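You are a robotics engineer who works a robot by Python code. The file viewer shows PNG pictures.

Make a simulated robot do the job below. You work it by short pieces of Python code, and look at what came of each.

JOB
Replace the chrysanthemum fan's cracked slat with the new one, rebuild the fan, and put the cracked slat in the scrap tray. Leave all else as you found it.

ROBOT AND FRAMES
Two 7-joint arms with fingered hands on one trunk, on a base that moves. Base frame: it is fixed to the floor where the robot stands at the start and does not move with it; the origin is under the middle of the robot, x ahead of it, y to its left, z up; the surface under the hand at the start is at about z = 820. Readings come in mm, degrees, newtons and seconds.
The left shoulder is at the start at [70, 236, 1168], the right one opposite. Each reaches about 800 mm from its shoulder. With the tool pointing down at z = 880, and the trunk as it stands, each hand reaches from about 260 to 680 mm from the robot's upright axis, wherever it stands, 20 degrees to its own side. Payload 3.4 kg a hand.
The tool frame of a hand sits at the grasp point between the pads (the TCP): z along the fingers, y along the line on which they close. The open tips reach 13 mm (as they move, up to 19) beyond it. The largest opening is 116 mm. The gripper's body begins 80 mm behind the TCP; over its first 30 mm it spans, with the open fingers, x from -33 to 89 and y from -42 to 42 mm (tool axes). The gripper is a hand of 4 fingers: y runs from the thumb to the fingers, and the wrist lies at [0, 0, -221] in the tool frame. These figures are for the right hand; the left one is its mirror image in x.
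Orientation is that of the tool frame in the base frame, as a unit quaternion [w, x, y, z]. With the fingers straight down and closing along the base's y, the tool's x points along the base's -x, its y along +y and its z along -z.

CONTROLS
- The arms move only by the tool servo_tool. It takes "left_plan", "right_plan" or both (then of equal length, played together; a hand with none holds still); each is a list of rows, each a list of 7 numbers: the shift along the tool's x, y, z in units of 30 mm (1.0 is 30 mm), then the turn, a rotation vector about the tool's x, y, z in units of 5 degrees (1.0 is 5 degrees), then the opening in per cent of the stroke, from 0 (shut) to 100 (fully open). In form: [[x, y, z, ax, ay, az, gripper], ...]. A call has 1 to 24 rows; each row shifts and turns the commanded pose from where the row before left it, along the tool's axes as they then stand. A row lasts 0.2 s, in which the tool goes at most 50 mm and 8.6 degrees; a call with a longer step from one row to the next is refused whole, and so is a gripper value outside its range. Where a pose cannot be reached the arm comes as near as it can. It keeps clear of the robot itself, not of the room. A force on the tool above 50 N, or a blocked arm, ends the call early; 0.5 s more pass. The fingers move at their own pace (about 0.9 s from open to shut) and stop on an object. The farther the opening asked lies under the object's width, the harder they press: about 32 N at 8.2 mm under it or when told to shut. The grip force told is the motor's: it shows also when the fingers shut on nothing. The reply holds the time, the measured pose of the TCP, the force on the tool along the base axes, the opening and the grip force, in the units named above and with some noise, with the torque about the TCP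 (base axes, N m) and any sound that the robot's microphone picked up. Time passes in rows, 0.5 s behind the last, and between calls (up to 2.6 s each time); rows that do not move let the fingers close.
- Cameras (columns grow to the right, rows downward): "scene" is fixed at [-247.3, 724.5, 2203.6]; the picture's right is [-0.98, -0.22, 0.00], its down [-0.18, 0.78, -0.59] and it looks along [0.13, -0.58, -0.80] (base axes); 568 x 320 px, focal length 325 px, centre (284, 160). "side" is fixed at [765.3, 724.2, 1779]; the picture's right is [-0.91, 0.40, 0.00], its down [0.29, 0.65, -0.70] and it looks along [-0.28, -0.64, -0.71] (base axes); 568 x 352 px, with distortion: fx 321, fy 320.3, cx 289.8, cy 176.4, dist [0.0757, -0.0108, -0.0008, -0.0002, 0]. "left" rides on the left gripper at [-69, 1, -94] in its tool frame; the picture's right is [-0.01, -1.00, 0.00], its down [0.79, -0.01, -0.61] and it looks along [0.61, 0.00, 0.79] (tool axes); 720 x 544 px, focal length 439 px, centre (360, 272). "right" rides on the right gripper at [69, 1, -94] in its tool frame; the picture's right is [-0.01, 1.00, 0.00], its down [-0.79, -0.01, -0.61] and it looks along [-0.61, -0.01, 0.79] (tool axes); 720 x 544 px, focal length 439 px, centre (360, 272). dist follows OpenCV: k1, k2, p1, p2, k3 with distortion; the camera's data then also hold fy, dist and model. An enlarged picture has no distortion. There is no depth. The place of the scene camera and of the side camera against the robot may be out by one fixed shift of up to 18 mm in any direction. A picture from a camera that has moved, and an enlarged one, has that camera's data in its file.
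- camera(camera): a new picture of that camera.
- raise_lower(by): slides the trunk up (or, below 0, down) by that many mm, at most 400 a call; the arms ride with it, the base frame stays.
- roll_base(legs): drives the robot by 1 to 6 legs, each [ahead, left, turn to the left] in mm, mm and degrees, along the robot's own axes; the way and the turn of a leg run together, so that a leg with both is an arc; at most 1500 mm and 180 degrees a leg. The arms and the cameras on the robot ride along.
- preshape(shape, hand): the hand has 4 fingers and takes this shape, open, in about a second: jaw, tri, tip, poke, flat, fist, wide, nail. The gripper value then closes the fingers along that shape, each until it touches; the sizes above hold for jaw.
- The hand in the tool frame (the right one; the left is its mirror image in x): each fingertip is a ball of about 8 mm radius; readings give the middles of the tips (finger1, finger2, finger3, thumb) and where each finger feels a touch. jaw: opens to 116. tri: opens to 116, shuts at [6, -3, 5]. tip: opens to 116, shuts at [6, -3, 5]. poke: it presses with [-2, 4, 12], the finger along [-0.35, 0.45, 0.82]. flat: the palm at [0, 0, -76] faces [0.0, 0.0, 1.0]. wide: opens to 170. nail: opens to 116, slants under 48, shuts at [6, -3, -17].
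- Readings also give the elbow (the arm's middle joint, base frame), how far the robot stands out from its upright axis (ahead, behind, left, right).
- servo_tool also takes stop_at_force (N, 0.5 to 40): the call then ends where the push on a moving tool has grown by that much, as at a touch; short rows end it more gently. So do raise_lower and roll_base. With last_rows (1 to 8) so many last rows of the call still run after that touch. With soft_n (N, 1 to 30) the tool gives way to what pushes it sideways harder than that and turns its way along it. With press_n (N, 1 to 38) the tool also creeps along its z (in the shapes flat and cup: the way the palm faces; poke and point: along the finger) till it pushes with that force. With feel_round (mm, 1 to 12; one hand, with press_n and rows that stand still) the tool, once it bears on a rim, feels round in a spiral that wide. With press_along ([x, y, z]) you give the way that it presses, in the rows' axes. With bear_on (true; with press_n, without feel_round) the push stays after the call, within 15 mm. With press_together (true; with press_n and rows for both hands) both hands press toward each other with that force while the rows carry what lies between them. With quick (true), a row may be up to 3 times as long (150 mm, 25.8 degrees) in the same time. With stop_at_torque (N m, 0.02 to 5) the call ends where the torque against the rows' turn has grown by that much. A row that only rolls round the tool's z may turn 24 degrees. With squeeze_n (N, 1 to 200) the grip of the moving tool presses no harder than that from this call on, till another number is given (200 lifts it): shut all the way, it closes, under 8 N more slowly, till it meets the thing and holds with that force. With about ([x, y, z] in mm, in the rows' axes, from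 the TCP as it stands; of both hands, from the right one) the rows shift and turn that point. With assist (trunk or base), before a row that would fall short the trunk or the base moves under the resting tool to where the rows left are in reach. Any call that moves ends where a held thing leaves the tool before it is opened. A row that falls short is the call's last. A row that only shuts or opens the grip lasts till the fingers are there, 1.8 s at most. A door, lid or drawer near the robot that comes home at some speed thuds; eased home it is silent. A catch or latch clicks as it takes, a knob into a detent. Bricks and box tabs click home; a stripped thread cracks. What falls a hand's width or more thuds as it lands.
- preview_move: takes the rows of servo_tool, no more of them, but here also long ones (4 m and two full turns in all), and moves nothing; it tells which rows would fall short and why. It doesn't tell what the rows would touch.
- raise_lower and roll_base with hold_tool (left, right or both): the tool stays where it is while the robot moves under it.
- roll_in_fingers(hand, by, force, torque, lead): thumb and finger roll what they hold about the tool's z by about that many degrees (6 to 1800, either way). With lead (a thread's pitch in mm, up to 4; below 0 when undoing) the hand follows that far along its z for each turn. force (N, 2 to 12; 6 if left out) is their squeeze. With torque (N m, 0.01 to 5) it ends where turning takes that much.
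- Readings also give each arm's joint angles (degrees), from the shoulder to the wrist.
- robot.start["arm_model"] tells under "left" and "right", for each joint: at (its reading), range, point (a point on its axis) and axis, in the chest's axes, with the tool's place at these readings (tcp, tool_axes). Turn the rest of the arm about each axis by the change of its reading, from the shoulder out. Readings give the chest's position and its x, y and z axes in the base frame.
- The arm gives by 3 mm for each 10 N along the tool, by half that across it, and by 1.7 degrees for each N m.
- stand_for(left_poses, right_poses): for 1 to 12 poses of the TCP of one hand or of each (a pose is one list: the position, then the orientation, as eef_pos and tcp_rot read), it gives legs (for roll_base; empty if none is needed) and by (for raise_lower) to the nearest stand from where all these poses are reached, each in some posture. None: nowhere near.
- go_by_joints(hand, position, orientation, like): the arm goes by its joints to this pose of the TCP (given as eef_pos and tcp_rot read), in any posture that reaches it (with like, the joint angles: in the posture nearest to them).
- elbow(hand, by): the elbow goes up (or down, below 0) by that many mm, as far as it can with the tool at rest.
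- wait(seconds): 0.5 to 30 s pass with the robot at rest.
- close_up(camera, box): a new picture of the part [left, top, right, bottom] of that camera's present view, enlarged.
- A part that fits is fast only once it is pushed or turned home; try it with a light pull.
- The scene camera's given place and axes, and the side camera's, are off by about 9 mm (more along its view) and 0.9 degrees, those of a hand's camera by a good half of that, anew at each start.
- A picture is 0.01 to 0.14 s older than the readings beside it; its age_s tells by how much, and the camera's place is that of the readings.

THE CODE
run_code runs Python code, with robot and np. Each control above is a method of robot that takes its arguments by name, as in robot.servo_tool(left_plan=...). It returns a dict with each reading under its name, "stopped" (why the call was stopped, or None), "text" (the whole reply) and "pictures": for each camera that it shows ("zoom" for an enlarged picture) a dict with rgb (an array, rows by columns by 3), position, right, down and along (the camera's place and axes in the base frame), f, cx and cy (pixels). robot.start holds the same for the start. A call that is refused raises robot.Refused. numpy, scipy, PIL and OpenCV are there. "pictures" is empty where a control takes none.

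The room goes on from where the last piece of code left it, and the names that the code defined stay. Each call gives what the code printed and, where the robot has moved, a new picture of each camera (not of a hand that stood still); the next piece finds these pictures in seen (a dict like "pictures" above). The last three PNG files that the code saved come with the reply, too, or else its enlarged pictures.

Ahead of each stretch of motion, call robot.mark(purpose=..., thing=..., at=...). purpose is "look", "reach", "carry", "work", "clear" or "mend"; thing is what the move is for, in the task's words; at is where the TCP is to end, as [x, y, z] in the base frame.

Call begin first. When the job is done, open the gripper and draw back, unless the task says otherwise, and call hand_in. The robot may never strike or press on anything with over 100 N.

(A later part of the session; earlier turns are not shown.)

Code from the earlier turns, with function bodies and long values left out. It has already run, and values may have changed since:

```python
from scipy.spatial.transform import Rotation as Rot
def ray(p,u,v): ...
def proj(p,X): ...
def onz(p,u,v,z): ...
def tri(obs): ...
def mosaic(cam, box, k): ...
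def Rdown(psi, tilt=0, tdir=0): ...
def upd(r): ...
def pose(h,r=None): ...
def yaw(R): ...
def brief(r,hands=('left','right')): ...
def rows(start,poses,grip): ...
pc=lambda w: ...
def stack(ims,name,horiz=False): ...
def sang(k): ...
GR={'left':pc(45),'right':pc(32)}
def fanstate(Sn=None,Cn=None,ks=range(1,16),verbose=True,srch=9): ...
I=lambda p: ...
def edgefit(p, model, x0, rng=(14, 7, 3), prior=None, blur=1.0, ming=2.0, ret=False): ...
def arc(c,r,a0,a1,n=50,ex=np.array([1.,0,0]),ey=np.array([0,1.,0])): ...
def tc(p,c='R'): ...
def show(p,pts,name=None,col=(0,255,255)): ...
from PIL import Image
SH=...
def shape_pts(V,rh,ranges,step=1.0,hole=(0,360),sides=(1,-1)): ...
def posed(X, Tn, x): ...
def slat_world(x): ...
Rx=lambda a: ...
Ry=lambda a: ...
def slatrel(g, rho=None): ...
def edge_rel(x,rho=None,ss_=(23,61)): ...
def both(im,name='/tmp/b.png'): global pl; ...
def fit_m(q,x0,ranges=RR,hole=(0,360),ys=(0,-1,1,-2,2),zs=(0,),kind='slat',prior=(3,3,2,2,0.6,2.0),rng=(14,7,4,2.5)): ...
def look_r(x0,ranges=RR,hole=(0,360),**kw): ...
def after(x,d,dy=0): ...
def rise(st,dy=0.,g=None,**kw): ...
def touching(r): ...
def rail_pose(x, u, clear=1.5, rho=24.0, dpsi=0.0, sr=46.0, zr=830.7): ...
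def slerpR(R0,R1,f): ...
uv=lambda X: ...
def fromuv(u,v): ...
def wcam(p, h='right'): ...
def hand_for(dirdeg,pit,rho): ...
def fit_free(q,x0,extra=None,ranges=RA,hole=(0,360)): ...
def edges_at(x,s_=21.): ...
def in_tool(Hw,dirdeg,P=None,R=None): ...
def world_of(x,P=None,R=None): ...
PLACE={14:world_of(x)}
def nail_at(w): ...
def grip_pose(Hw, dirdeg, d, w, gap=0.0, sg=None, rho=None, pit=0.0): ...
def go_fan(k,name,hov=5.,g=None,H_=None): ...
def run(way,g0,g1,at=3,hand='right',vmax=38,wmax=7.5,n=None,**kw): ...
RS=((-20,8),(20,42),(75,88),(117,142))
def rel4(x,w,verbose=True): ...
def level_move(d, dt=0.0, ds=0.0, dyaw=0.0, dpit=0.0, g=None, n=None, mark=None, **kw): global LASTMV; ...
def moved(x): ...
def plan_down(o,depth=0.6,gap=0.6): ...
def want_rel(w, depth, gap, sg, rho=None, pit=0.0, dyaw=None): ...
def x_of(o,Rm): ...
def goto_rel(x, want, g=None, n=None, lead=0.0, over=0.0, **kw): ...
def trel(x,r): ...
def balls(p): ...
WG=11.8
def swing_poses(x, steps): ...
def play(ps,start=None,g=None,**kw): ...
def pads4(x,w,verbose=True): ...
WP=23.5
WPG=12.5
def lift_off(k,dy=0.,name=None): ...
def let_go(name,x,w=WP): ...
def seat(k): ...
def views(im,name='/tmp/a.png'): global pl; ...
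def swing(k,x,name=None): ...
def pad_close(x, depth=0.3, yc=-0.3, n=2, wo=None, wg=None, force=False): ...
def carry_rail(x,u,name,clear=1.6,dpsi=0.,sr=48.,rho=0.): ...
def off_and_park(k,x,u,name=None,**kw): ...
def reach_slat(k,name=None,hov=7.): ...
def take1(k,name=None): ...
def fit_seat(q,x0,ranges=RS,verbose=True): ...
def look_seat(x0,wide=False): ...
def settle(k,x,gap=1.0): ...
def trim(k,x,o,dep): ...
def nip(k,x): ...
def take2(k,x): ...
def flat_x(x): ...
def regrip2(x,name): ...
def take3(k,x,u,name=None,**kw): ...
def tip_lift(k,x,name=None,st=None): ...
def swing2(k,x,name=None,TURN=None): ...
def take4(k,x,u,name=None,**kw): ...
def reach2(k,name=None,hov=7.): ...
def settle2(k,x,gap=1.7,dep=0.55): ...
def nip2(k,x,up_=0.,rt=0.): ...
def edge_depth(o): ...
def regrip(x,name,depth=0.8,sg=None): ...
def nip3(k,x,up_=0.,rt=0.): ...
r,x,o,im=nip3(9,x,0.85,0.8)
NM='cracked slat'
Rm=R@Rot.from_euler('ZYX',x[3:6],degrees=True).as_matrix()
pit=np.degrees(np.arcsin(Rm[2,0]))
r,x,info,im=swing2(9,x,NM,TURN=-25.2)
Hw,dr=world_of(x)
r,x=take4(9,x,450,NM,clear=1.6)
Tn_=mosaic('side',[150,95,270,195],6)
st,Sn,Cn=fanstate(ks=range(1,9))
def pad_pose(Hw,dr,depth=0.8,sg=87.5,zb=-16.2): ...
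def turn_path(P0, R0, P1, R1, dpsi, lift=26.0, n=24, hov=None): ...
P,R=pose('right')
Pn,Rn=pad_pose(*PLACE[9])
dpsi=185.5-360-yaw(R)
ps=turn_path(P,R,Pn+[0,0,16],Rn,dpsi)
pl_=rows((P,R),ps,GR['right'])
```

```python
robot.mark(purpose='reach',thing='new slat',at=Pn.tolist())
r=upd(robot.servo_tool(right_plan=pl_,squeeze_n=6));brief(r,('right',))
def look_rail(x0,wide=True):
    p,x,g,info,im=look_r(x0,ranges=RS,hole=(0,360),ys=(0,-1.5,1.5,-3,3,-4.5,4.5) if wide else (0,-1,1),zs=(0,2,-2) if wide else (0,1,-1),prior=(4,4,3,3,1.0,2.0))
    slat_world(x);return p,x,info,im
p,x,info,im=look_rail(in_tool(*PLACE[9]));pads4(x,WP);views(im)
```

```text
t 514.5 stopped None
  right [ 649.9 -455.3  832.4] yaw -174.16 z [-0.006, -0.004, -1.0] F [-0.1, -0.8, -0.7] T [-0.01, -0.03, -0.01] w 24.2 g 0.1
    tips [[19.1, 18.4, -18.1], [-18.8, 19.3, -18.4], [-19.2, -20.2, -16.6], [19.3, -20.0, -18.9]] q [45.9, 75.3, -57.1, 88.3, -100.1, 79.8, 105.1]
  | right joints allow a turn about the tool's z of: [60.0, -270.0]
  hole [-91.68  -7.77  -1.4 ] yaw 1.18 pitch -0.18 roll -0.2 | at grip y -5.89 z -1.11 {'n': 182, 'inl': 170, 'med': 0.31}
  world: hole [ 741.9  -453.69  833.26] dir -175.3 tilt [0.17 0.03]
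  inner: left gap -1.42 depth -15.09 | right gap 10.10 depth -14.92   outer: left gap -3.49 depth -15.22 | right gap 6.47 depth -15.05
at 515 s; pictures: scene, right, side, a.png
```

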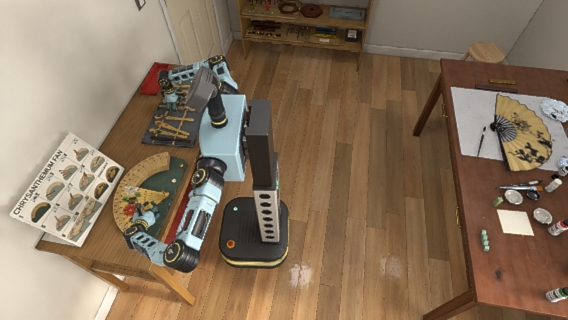

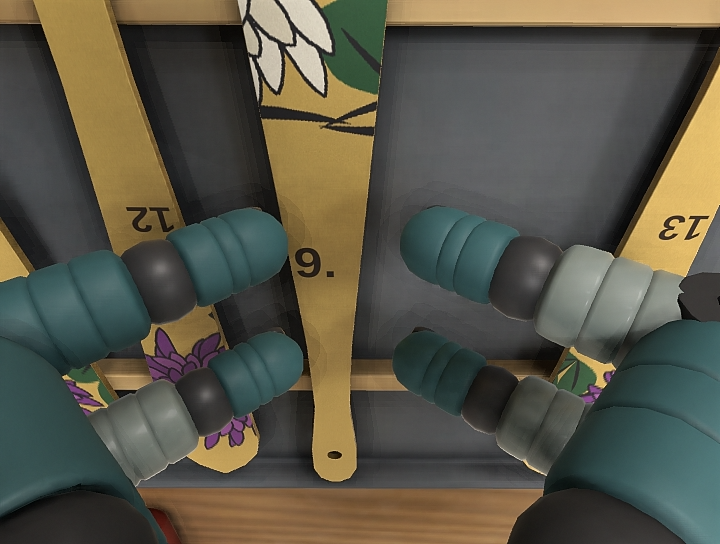

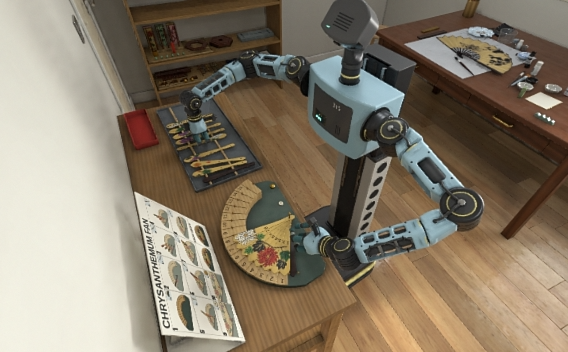

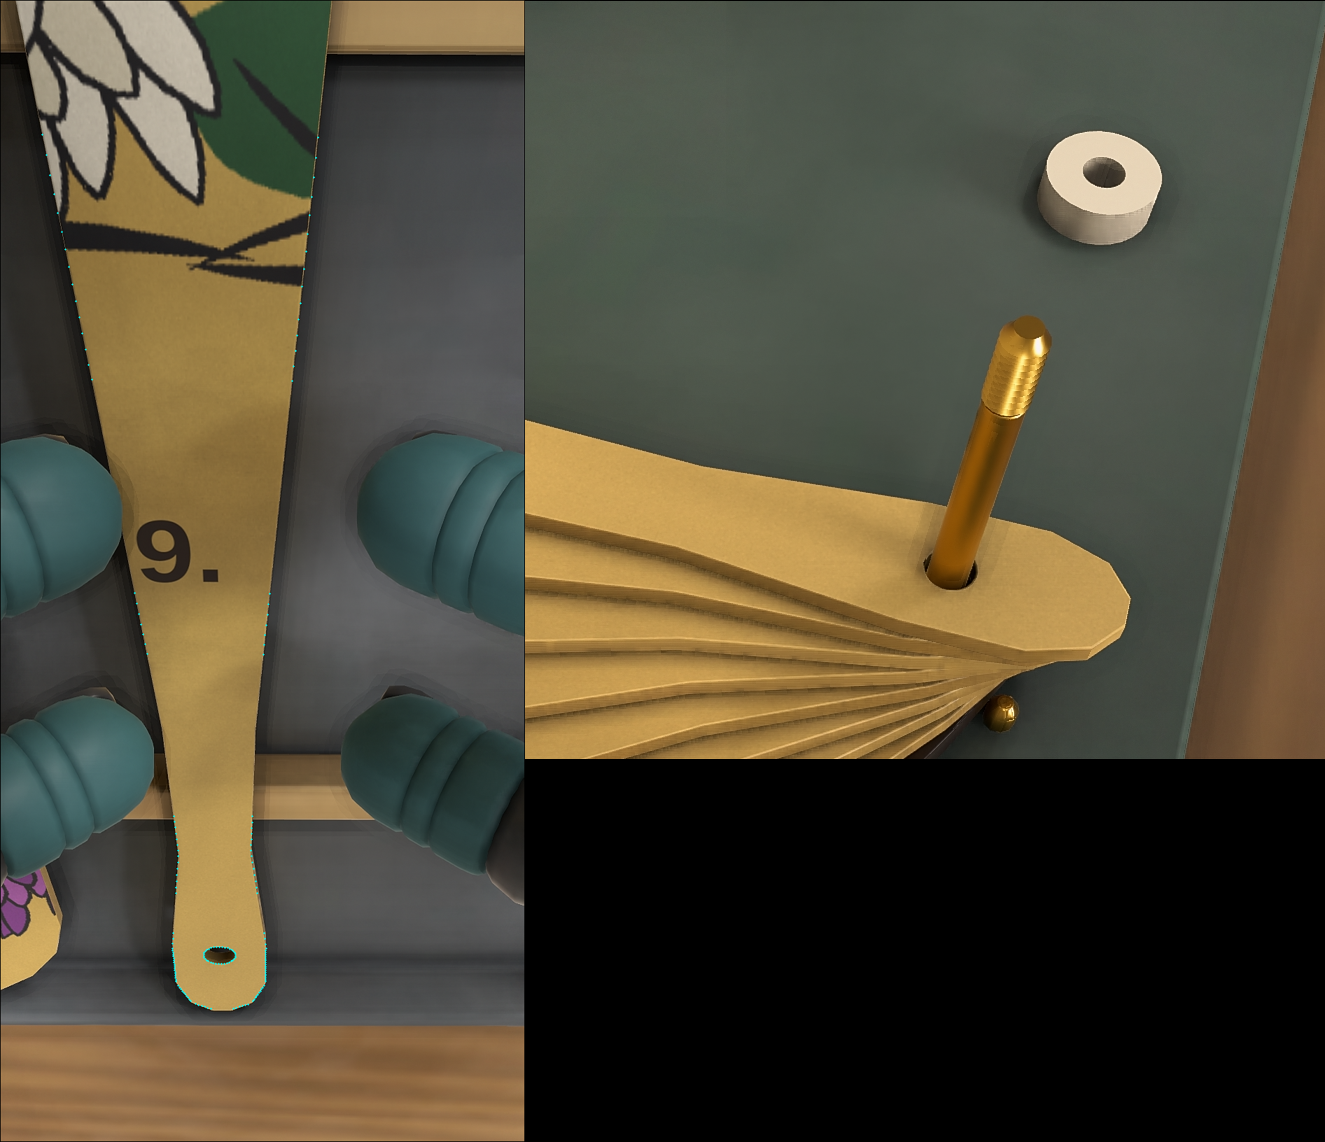

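```python
def descend(x,zs=-16.9,sg=87.5,over=0.5,yc=-0.3):
    want=(np.array([-sg,yc,zs]),np.eye(3));r=goto_rel(x,want,n=6,over=over)
    p,x,info,im=look_rail(x_of(*want),wide=False);o=pads4(x,WP);print('  ',r['stopped'],touching(r),r['right_wrist_force'],r['right_eef_pos'])
    return r,x,o,info,im
r,x,o,info,im=descend(x);views(im)
```

```text
move: down 16.27 side [-4.21 -5.67  0.01] turn [-0.24 -0.19  1.18]
  hole [-87.87  -1.34 -17.53] yaw 0.11 pitch 0.18 roll 0.0 | at grip y -1.17 z -17.81 {'n': 182, 'inl': 170, 'med': 0.36}
  world: hole [ 741.46 -452.89  834.45] dir -175.2 tilt [0.17 0.31]
  inner: left gap 3.98 depth 1.56 | right gap 5.29 depth 1.54   outer: left gap 1.20 depth 1.68 | right gap 2.37 depth 1.66
   None [2, 3] [0.1, 0.0, 2.0] [653.8, -459.0, 816.9]
at 517 s; pictures: scene, right, side, a.png
```

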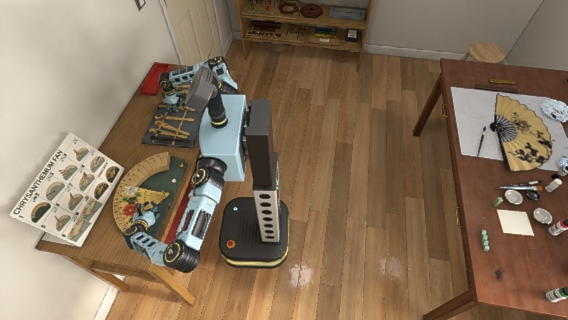

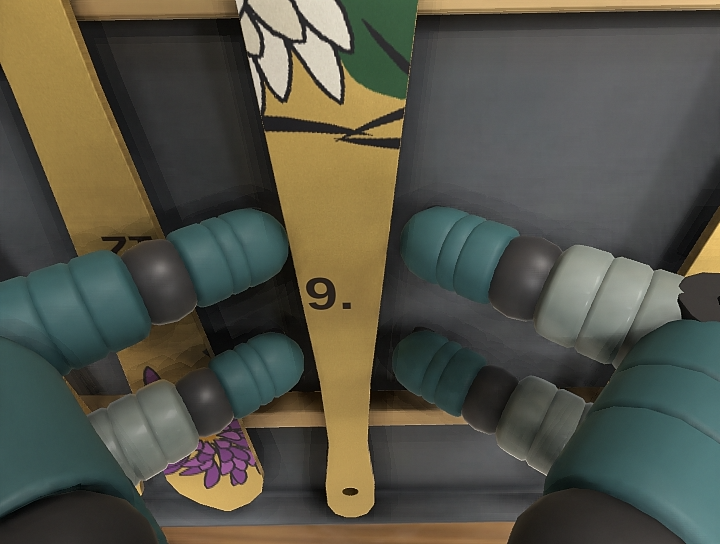

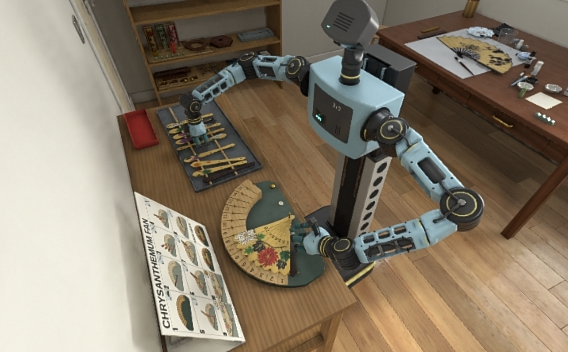

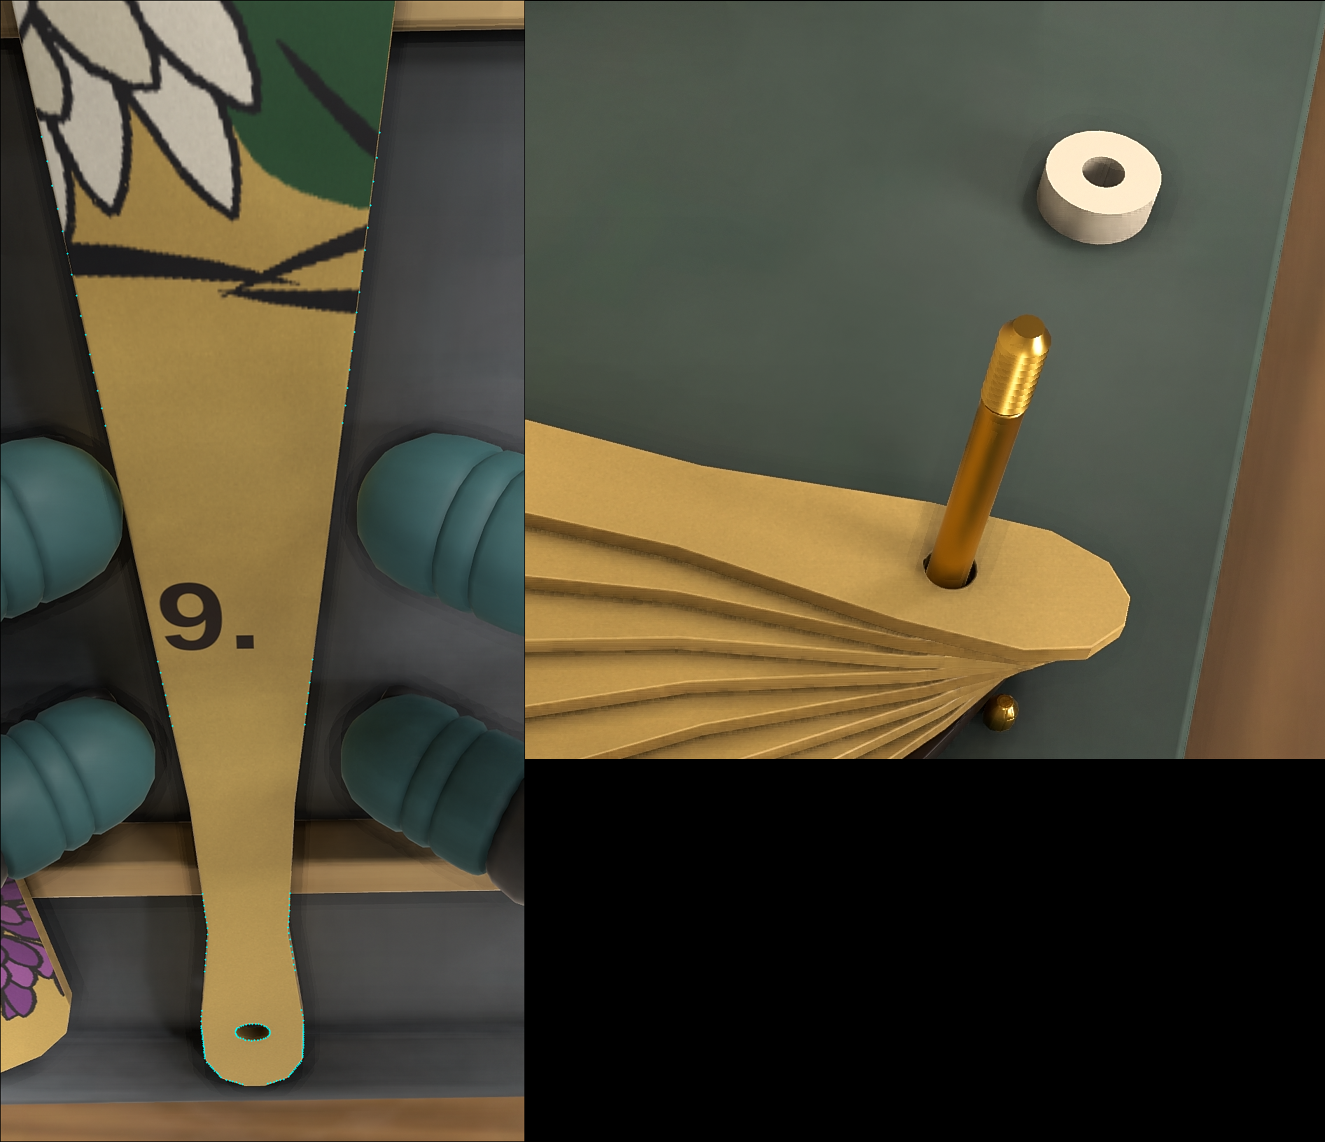

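```python
def close_pads(x,up_=0.):
    r=upd(robot.servo_tool(right_plan=[[0,0,-up_/30,0,0,0,pc(WPG)]]+[[0]*6+[pc(WPG)]]*2,squeeze_n=6));GR['right']=pc(WPG)
    p,x,g,info,im=look_r(np.r_[x[0],-0.2,x[2]-1.,0,x[4]-0.4,x[5]],ranges=RS,hole=(0,360),zs=(0,1.,-1.),prior=(3,3,2,2,2.0,4.0));trel(x,r)
    print('  w',r['right_grip_width'],'g',r['right_grasp_force'],'F',r.get('right_mean force'),touching(r),r['right_fingertips'])
    return r,x,g,info,im
r,x,g,info,im=close_pads(x,0.4);views(im)
```

```text
hole [-87.51  -0.62 -19.1 ] yaw 0.25 pitch -0.15 roll -0.5 | at grip y -0.24 z -18.87 {'n': 182, 'inl': 170, 'med': 0.35}
  touches in slat frame [[107.1, 8.9, 2.4], [69.6, 6.4, 1.4], [69.0, -7.9, 0.4], [106.5, -11.1, 1.3]]
  w 17.5 g 6.3 F [0.08, 0.16, 0.6] [0, 1, 2, 3] [[19.0, 15.4, -17.7], [-19.2, 13.7, -19.1], [-18.6, -13.4, -18.7], [19.0, -16.6, -17.7]]
at 518 s; pictures: scene, right, side, a.png
```

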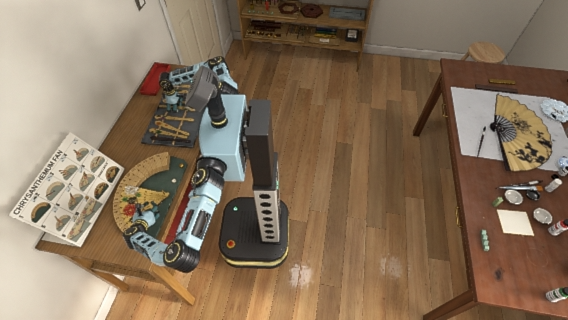

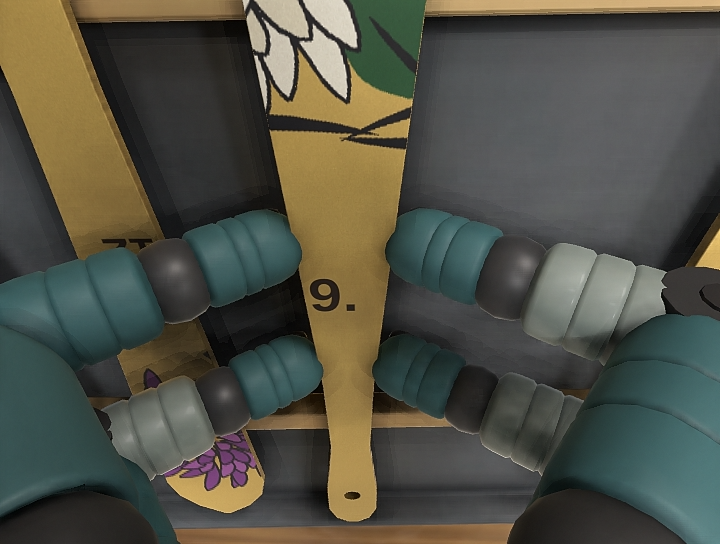

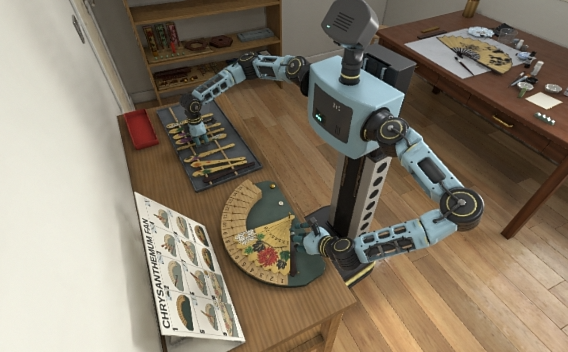

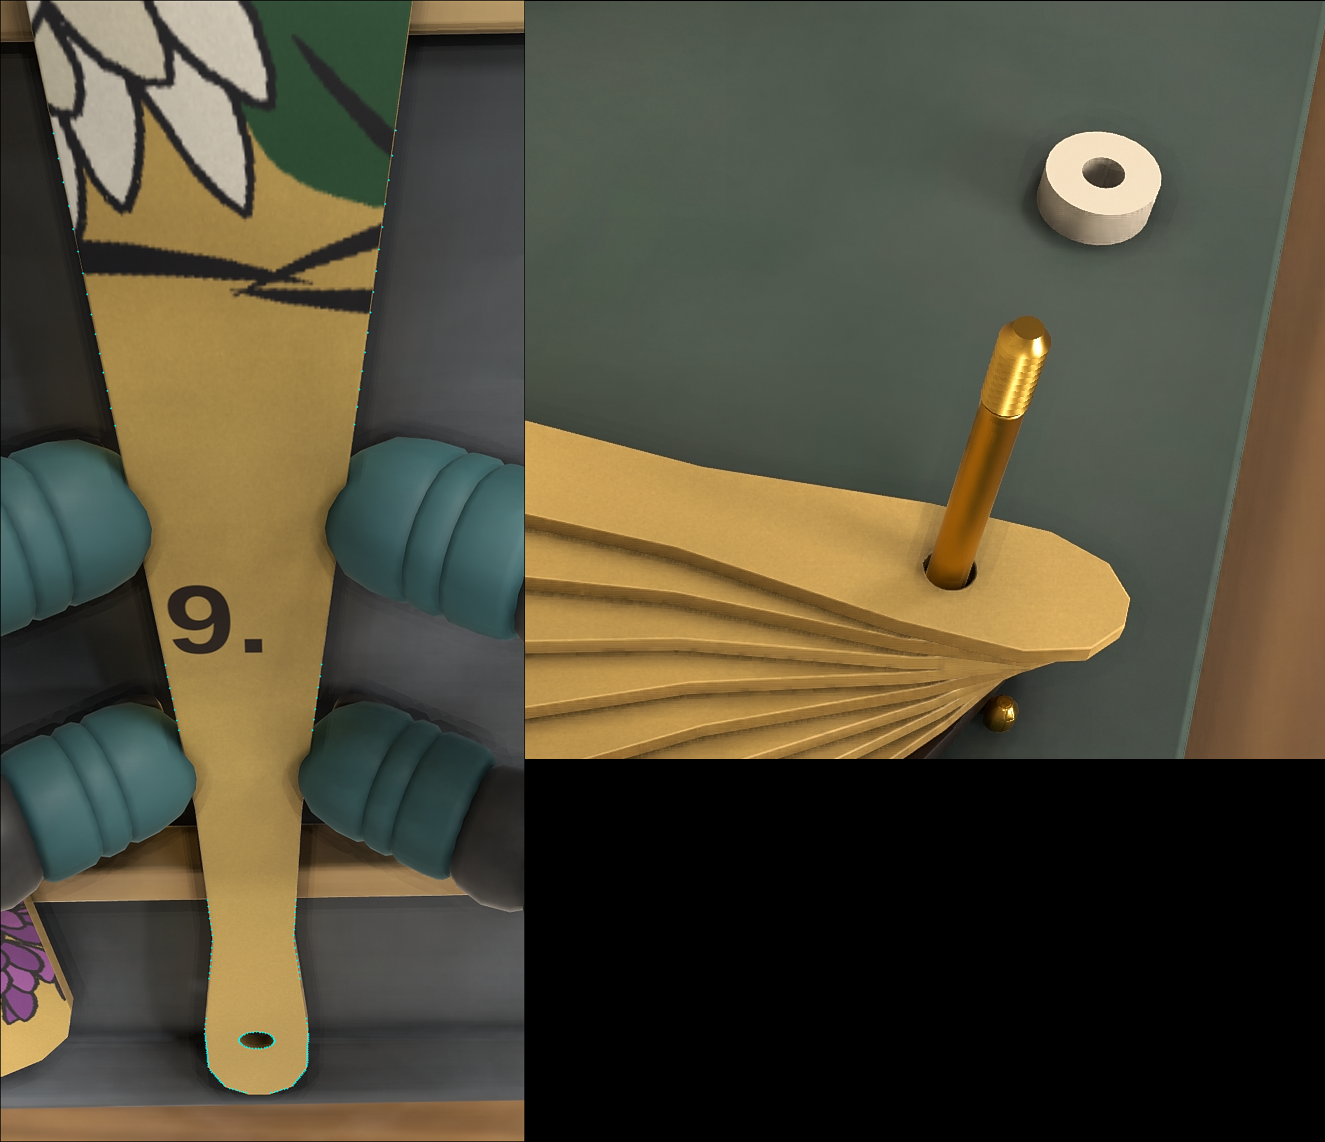

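```python
FL=np.diag([1.,-1,-1])
pl=mosaic('left',[300,0,580,190],4);LC0=wcam(pl,'left');print(LC0['position'],LC0['along'])
def lcam(p):
    q=dict(p)
    for k in ('position','right','down','along'): q[k]=FL@np.array(LC0[k])
    return q
def fitL(q,Hw,dr,pit=0.,rol=0.,kind='slat',ranges=((-21,45),),hole=None,prior=(3,3,3,2,0.3,0.3),rng=(25,10,4,2.5),verbose=True):
    x0=np.r_[FL@Hw,-dr,pit,rol];X,Tn=shape_pts(SH[kind]['V'],SH[kind]['rh'],ranges,hole=hole);mod=lambda x:posed(X,Tn,x)
    x,info=edgefit(q,mod,x0,rng=rng,prior=prior)
    if verbose: print('  L: hole',(FL@x[:3]).round(2),'dir %.2f pitch %.2f roll %.2f'%(-x[3],x[4],x[5]),info)
    return FL@x[:3],x,info,mod(x)[0]
q=lcam(pl)
H8,x8,info,pts=fitL(q,np.array([464.,106,854.]),1.9,rng=(25,10,4,2.5))
H8,x8,info,pts=fitL(q,H8,-x8[3],rng=(4,2.5))
tipw=H8+[0,0,36.5];print(proj(q,FL@tipw))
im=show(q,[pts,arc(FL@tipw,1.5,0,360,24)[0],arc(FL@H8,2.97,0,360,36)[0]]);im.save('/tmp/a.png')
```

```text
[ 469.69  238.85 1014.58] [ 0.11 -0.37 -0.92]
  L: hole [455.33 106.6  854.27] dir 1.60 pitch -0.01 roll -0.01 {'n': 33, 'inl': 15, 'med': 1.43}
  L: hole [456.16 106.9  854.66] dir 1.53 pitch -0.02 roll -0.03 {'n': 34, 'inl': 17, 'med': 1.2}
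[[815.8 390.6]]
at 518 s; pictures: a.png
```

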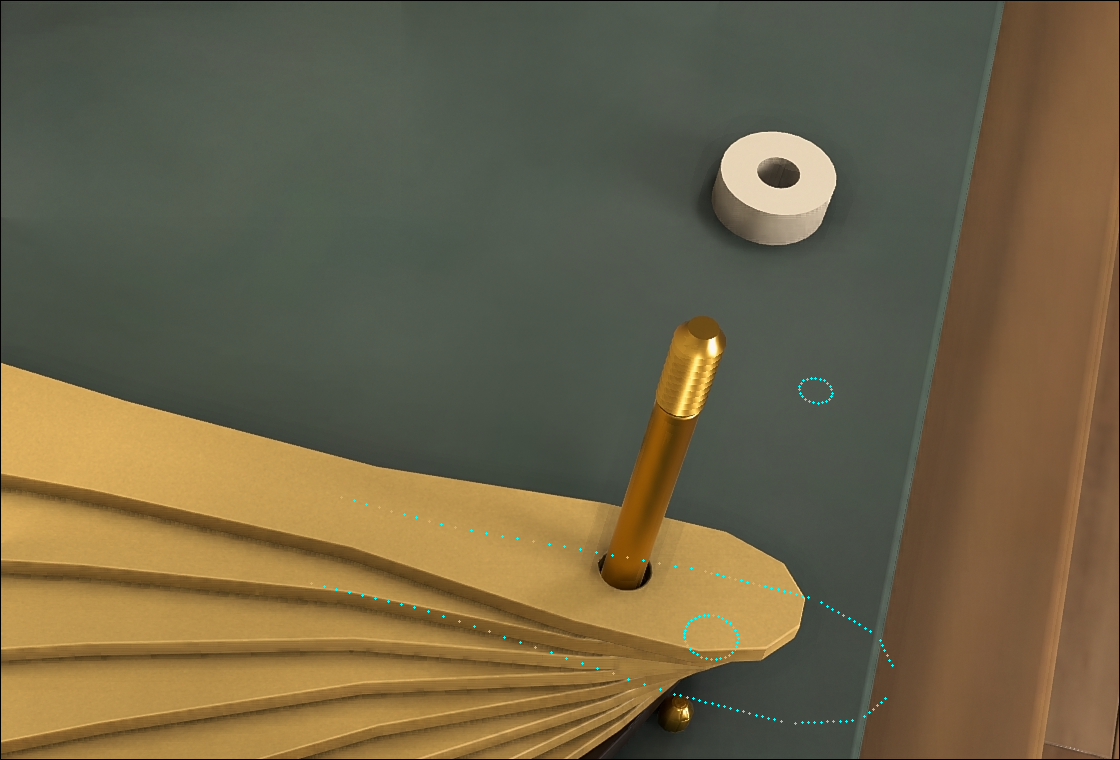

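```python
H0=FL@onz(q,625,569,-854.);print(H0)
H8,x8,info,pts=fitL(q,H0,1.9,rng=(9,4,2.5),prior=(3,3,5,3,1,1))
H8,x8,info,pts=fitL(q,H8,-x8[3],x8[4],x8[5],rng=(4,2.5),prior=(3,3,5,3,1,1))
for L_ in (35,36,37,38): print(L_,(FL@onz(q,704,329,-(H8[2]+L_))-H8).round(2))
tipw=FL@onz(q,704,329,-(H8[2]+36.5))
im=show(q,[pts,arc(FL@tipw,1.5,0,360,24)[0],arc(FL@H8,2.97,0,360,36)[0]]);im.crop((300,280,860,700)).resize((1400,1050),Image.BICUBIC).save('/tmp/a.png')
```

```text
[467.46 100.35 854.  ]
  L: hole [467.27 100.31 853.89] dir 3.27 pitch 1.21 roll -0.20 {'n': 111, 'inl': 107, 'med': 0.23}
  L: hole [467.26 100.01 853.54] dir 3.29 pitch 1.22 roll -0.37 {'n': 111, 'inl': 107, 'med': 0.26}
35 [ 0.23  0.1  35.  ]
36 [ 0.25  1.2  36.  ]
37 [ 0.27  2.3  37.  ]
38 [ 0.29  3.4  38.  ]
at 518 s; pictures: a.png
```

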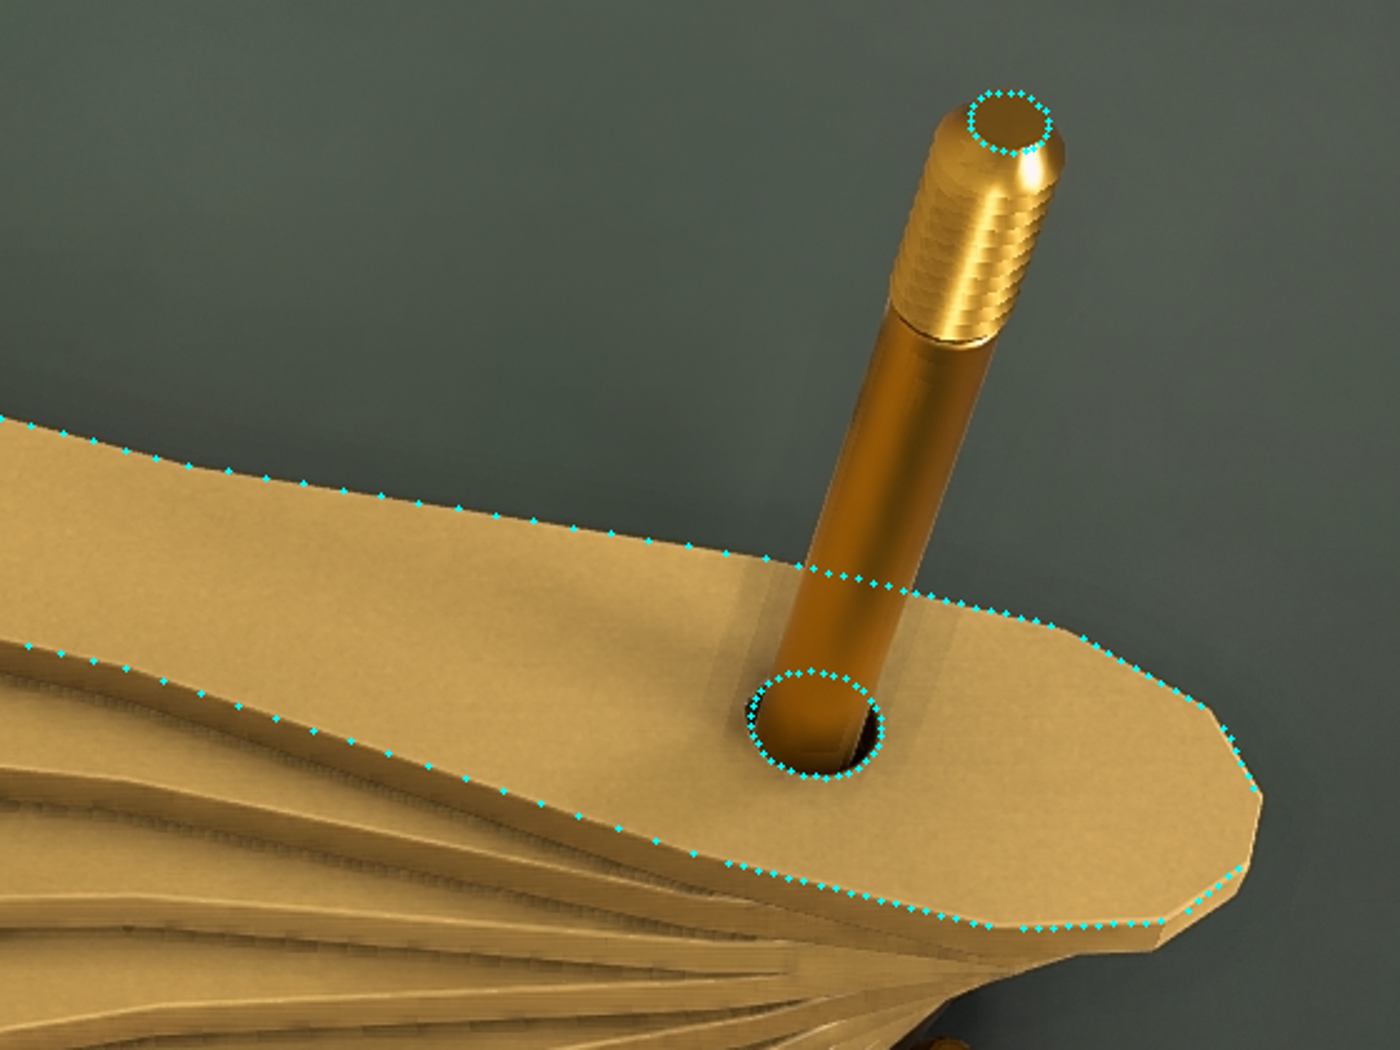

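```python
PIT=-1.5
def hold_pose(x,Hw,dr,pit=PIT,rol=0.):
    # hand pose that puts the held slat's hole at Hw, pointing along dr, nose up by pit
    Rs=Rot.from_euler('ZYX',x[3:6],degrees=True).as_matrix();R=Rdown(dr)@Ry(pit)@Rx(rol)@Rs.T
    return np.array(Hw)-R@x[:3],R
print('check pitch sign: nose z',(Rdown(0)@Ry(PIT))[2,0])
POST=np.array([464.3,105.3,891.])
P,R=pose('right');dr=sang(9)+0.4
Pt,Rt=hold_pose(x,POST+[-2,-18,9],dr)
n=24;dpsi=(yaw(Rt)-yaw(R))%360;print(Pt,dpsi)
vr=np.r_[0,0.45,np.ones(19),0.8,0.35,0.08];fr=np.cumsum(vr)/vr.sum()
vt=np.r_[0,0.1,0.25,0.4,0.55,0.7,0.8,0.9,np.ones(11),0.95,0.8,0.55,0.3,0.08];ft=np.cumsum(vt)/vt.sum()
zz=np.interp(np.arange(1,25),[0,1,2,4,7,10,20,22,24],[P[2],P[2]+9,P[2]+25,P[2]+52,886,893,893,Pt[2]+5,Pt[2]])
Rres=Rot.from_matrix((Rot.from_rotvec([0,0,np.radians(dpsi)]).as_matrix()@R).T@Rt).as_rotvec()
ps=[(np.r_[P[:2]+(Pt[:2]-P[:2])*ft[i],zz[i]],Rot.from_rotvec([0,0,np.radians(dpsi*fr[i])]).as_matrix()@R@Rot.from_rotvec(Rres*fr[i]).as_matrix()) for i in range(n)]
pl_=rows((P,R),ps,GR['right']);print(max(np.linalg.norm(a[3:6])*5 for a in pl_),max(np.linalg.norm(a[:3])*30 for a in pl_))
for i in (4,8,12,16,18,20,21,22,23): print(i,ps[i][0].round(0),'tail',(ps[i][0]+ps[i][1]@[-108,0,-19]).round(0),'tip',(ps[i][0]+ps[i][1]@[123,0,-19]).round(0))
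print(robot.preview_move(right_plan=pl_)['text'])
```

```text
check pitch sign: nose z -0.026176948307873153
[548.76  77.32 878.84] 168.90700150573946
8.167400968602347 31.55168549021233
4 [ 646. -419.  874.] tail [ 736. -361.  894.] tip [ 543. -486.  893.]
8 [ 625. -314.  891.] tail [ 670. -216.  911.] tip [ 575. -427.  908.]
12 [ 601. -191.  893.] tail [585. -84. 914.] tip [ 619. -313.  910.]
16 [577. -67. 893.] tail [506.  14. 914.] tip [ 658. -160.  910.]
18 [565.  -5. 893.] tail [474.  53. 914.] tip [669. -72. 910.]
20 [554.  49. 888.] tail [451.  79. 910.] tip [673.  14. 905.]
21 [551.  66. 884.] tail [445.  84. 905.] tip [673.  44. 900.]
22 [549.  75. 881.] tail [442.  88. 903.] tip [672.  60. 897.]
23 [549.  77. 879.] tail [442.  89. 900.] tip [671.  64. 895.]
every row is in reach
right fingertips at the last pose, as now bent (base frame): [[568.0, 58.0, 894.0], [531.0, 64.0, 896.0], [534.0, 92.0, 896.0], [572.0, 91.0, 894.0]]
at 518 s; pictures: scene, side
```

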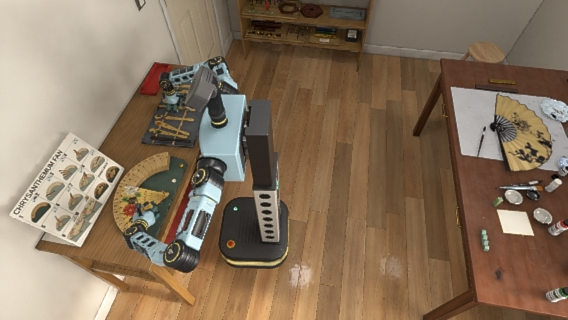

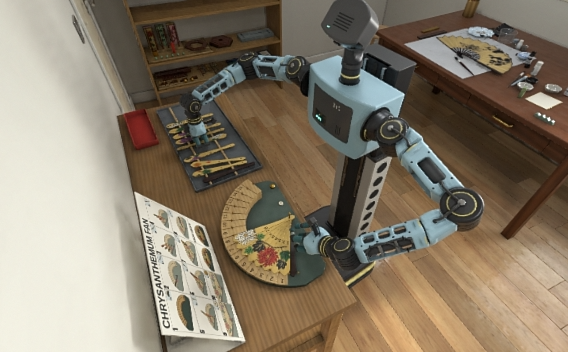

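```python
robot.mark(purpose='carry',thing='new slat: to the post',at=hold_pose(x,np.r_[POST[:2],868.],dr)[0].tolist())
r=upd(robot.servo_tool(right_plan=pl_));brief(r,('right',))
def look_held(x):
    p,x,g,info,im=look_r(x,ranges=RS,hole=(0,360),zs=(0,1.,-1.),prior=(3,3,2,2,2.0,4.0));slat_world(x);return p,x,info,im
p,x,info,im=look_held(x);views(im)
```

```text
t 523.8 stopped None
  right [549.9  76.6 876.4] yaw -6.31 z [-0.028, 0.006, -1.0] F [0.9, -0.4, 0.2] T [0.0, 0.01, 0.02] w 17.3 g 6.0
    tips [[19.0, 15.4, -17.7], [-19.2, 13.7, -19.1], [-18.6, -13.4, -18.7], [19.0, -16.6, -17.7]] q [71.5, 1.1, -80.5, 76.7, -108.6, 93.9, 0.0]
  | right_touch: [[19.5, 10.5, -18.1], [-17.9, 6.9, -18.7], [-19.0, -8.0, -19.1], [19.2, -11.2, -18.7]]
  | right joints allow a turn about the tool's z of: [180.0, -170.0]
  hole [-89.78  -0.61 -18.49] yaw 0.20 pitch -0.55 roll -0.4 | at grip y -0.30 z -17.63 {'n': 182, 'inl': 177, 'med': 0.33}
  world: hole [461.28  86.97 897.42] dir -6.5 tilt [-2.16  0.27]
at 524 s; pictures: scene, right, side, a.png
```

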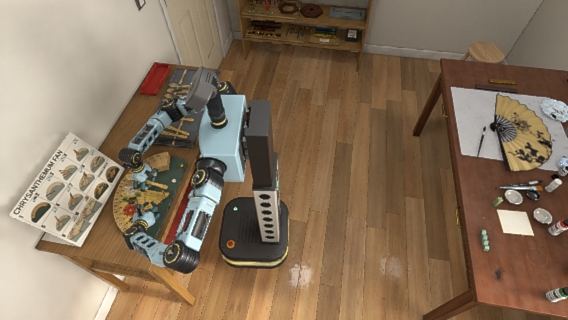

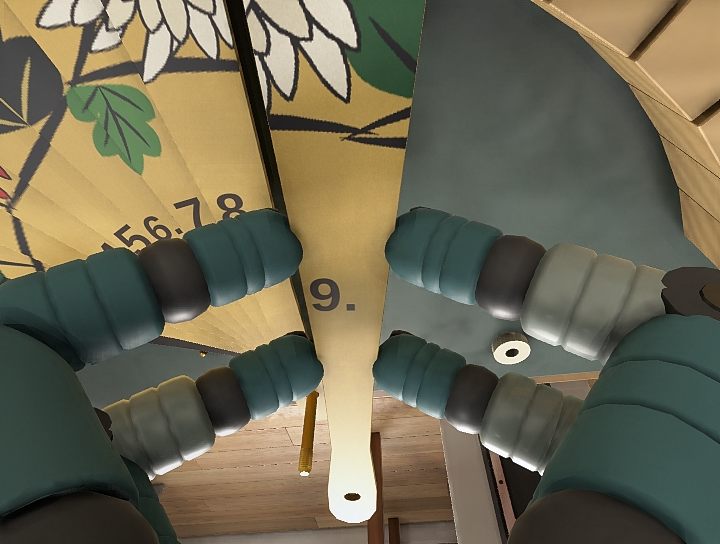

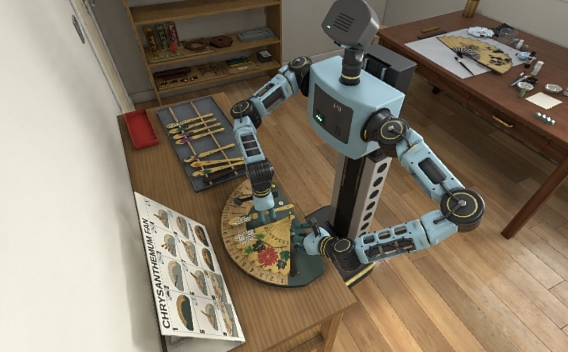

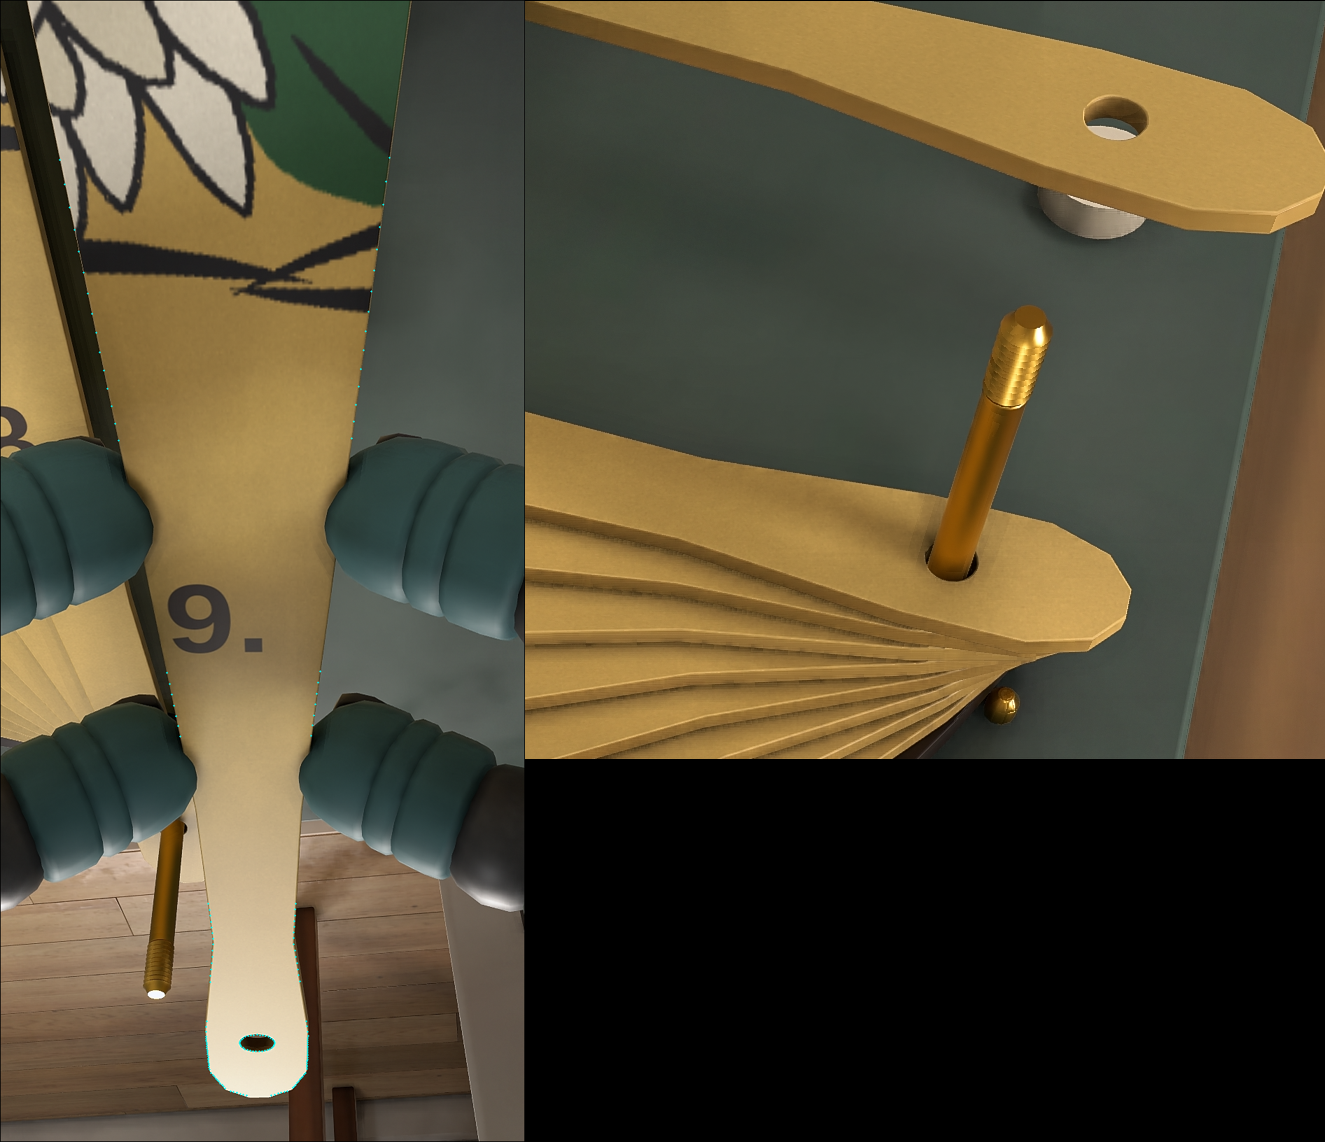

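```python
def Rm_(x): return Rot.from_euler('ZYX',x[3:6],degrees=True).as_matrix()
def fit_disc(q,C0,ex,ey,r=1.45,rng=(6,3,2),a=(0,360)):
    X,T=arc([0,0,0],r,a[0],a[1],36,ex,ey);mod=lambda y:(X+C0+y[0]*ex+y[1]*ey,T)
    y,info=edgefit(q,mod,[0,0],rng=rng,prior=(2,2),blur=0.7,ming=1.0);return C0+y[0]*ex+y[1]*ey,info,mod(y)[0]
q=lcam(pl);E1,E2=np.eye(3)[:2]
Hh,xl,info,pts=fitL(q,FL@onz(q,1116-525+200,118,-895.5),-5.2,pit=-1.,hole=(0,360),rng=(12,6,4,2.5),prior=(3,3,5,3,1,1))
Hh,xl,info,pts=fitL(q,Hh,-xl[3],xl[4],xl[5],hole=(0,360),rng=(4,2.5),prior=(3,3,5,3,1,1))
H8,x8,i8,pts8=fitL(q,FL@onz(q,627,560,-854.),3.3,1.2,-0.3,rng=(9,4,2.5),prior=(3,3,5,3,1,1))
TL,it,ptt=fit_disc(q,onz(q,705,318,-(H8[2]+35.5)),E1,E2);uL=proj(q,TL)[0];print(uL,it)
qr=tc(p);k_=p['rgb'].shape[1]/525;Rs=Rm_(x)
o_,d_=ray(qr,155.5*k_,994*p['rgb'].shape[0]/1142);C0=o_+d_*((x[:3]+Rs@[0,0,6.]-o_)@Rs[:,2])/(d_@Rs[:,2])
TR,ir,ptr=fit_disc(qr,C0,Rs[:,0],Rs[:,1]);uR=proj(qr,TR)[0];print(uR,ir)
def in_slat(qq,xx):
    o=dict(qq);R_=Rm_(xx);o['position']=(np.array(qq['position'])-xx[:3])@R_
    for k in ('right','down','along'): o[k]=np.array(qq[k])@R_
    return o
T,e=tri([(in_slat(q,xl),*uL),(in_slat(qr,x),*uR)]);print('tip in the slat frame',T.round(2),e)
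Tw=FL@(xl[:3]+Rm_(xl)@T);print('tip in left frame',Tw.round(2),'from hole 8',(Tw-H8).round(2))
P,R=pose('right');print('tip by the right arm',P+R@(x[:3]+Rs@T))
stack([show(q,[pts,pts8,ptt]).crop((300,0,1060,700)),show(qr,[ptr]).crop((150,1250,500,1630)).resize((700,760))],'/tmp/a.png',True)
```

```text
L: hole [465.62  80.49 896.74] dir -6.27 pitch -2.11 roll -0.38 {'n': 142, 'inl': 131, 'med': 0.26}
  L: hole [465.62  80.49 896.73] dir -6.38 pitch -2.19 roll -0.39 {'n': 142, 'inl': 133, 'med': 0.27}
  L: hole [467.36  99.05 853.89] dir 3.43 pitch 1.38 roll -0.26 {'n': 112, 'inl': 107, 'med': 0.22}
[705.23 317.28] {'n': 36, 'inl': 35, 'med': 0.25}
[ 223.27 1421.42] {'n': 36, 'inl': 36, 'med': 0.06}
tip in the slat frame [  0.44 -18.04   8.37] [np.float64(0.05462974582532155), np.float64(0.05462974582531528)]
tip in left frame [467.73  98.34 888.23] from hole 8 [ 0.37 -0.7  34.34]
tip by the right arm [463.43 104.84 888.95]
at 524 s; pictures: a.png
```

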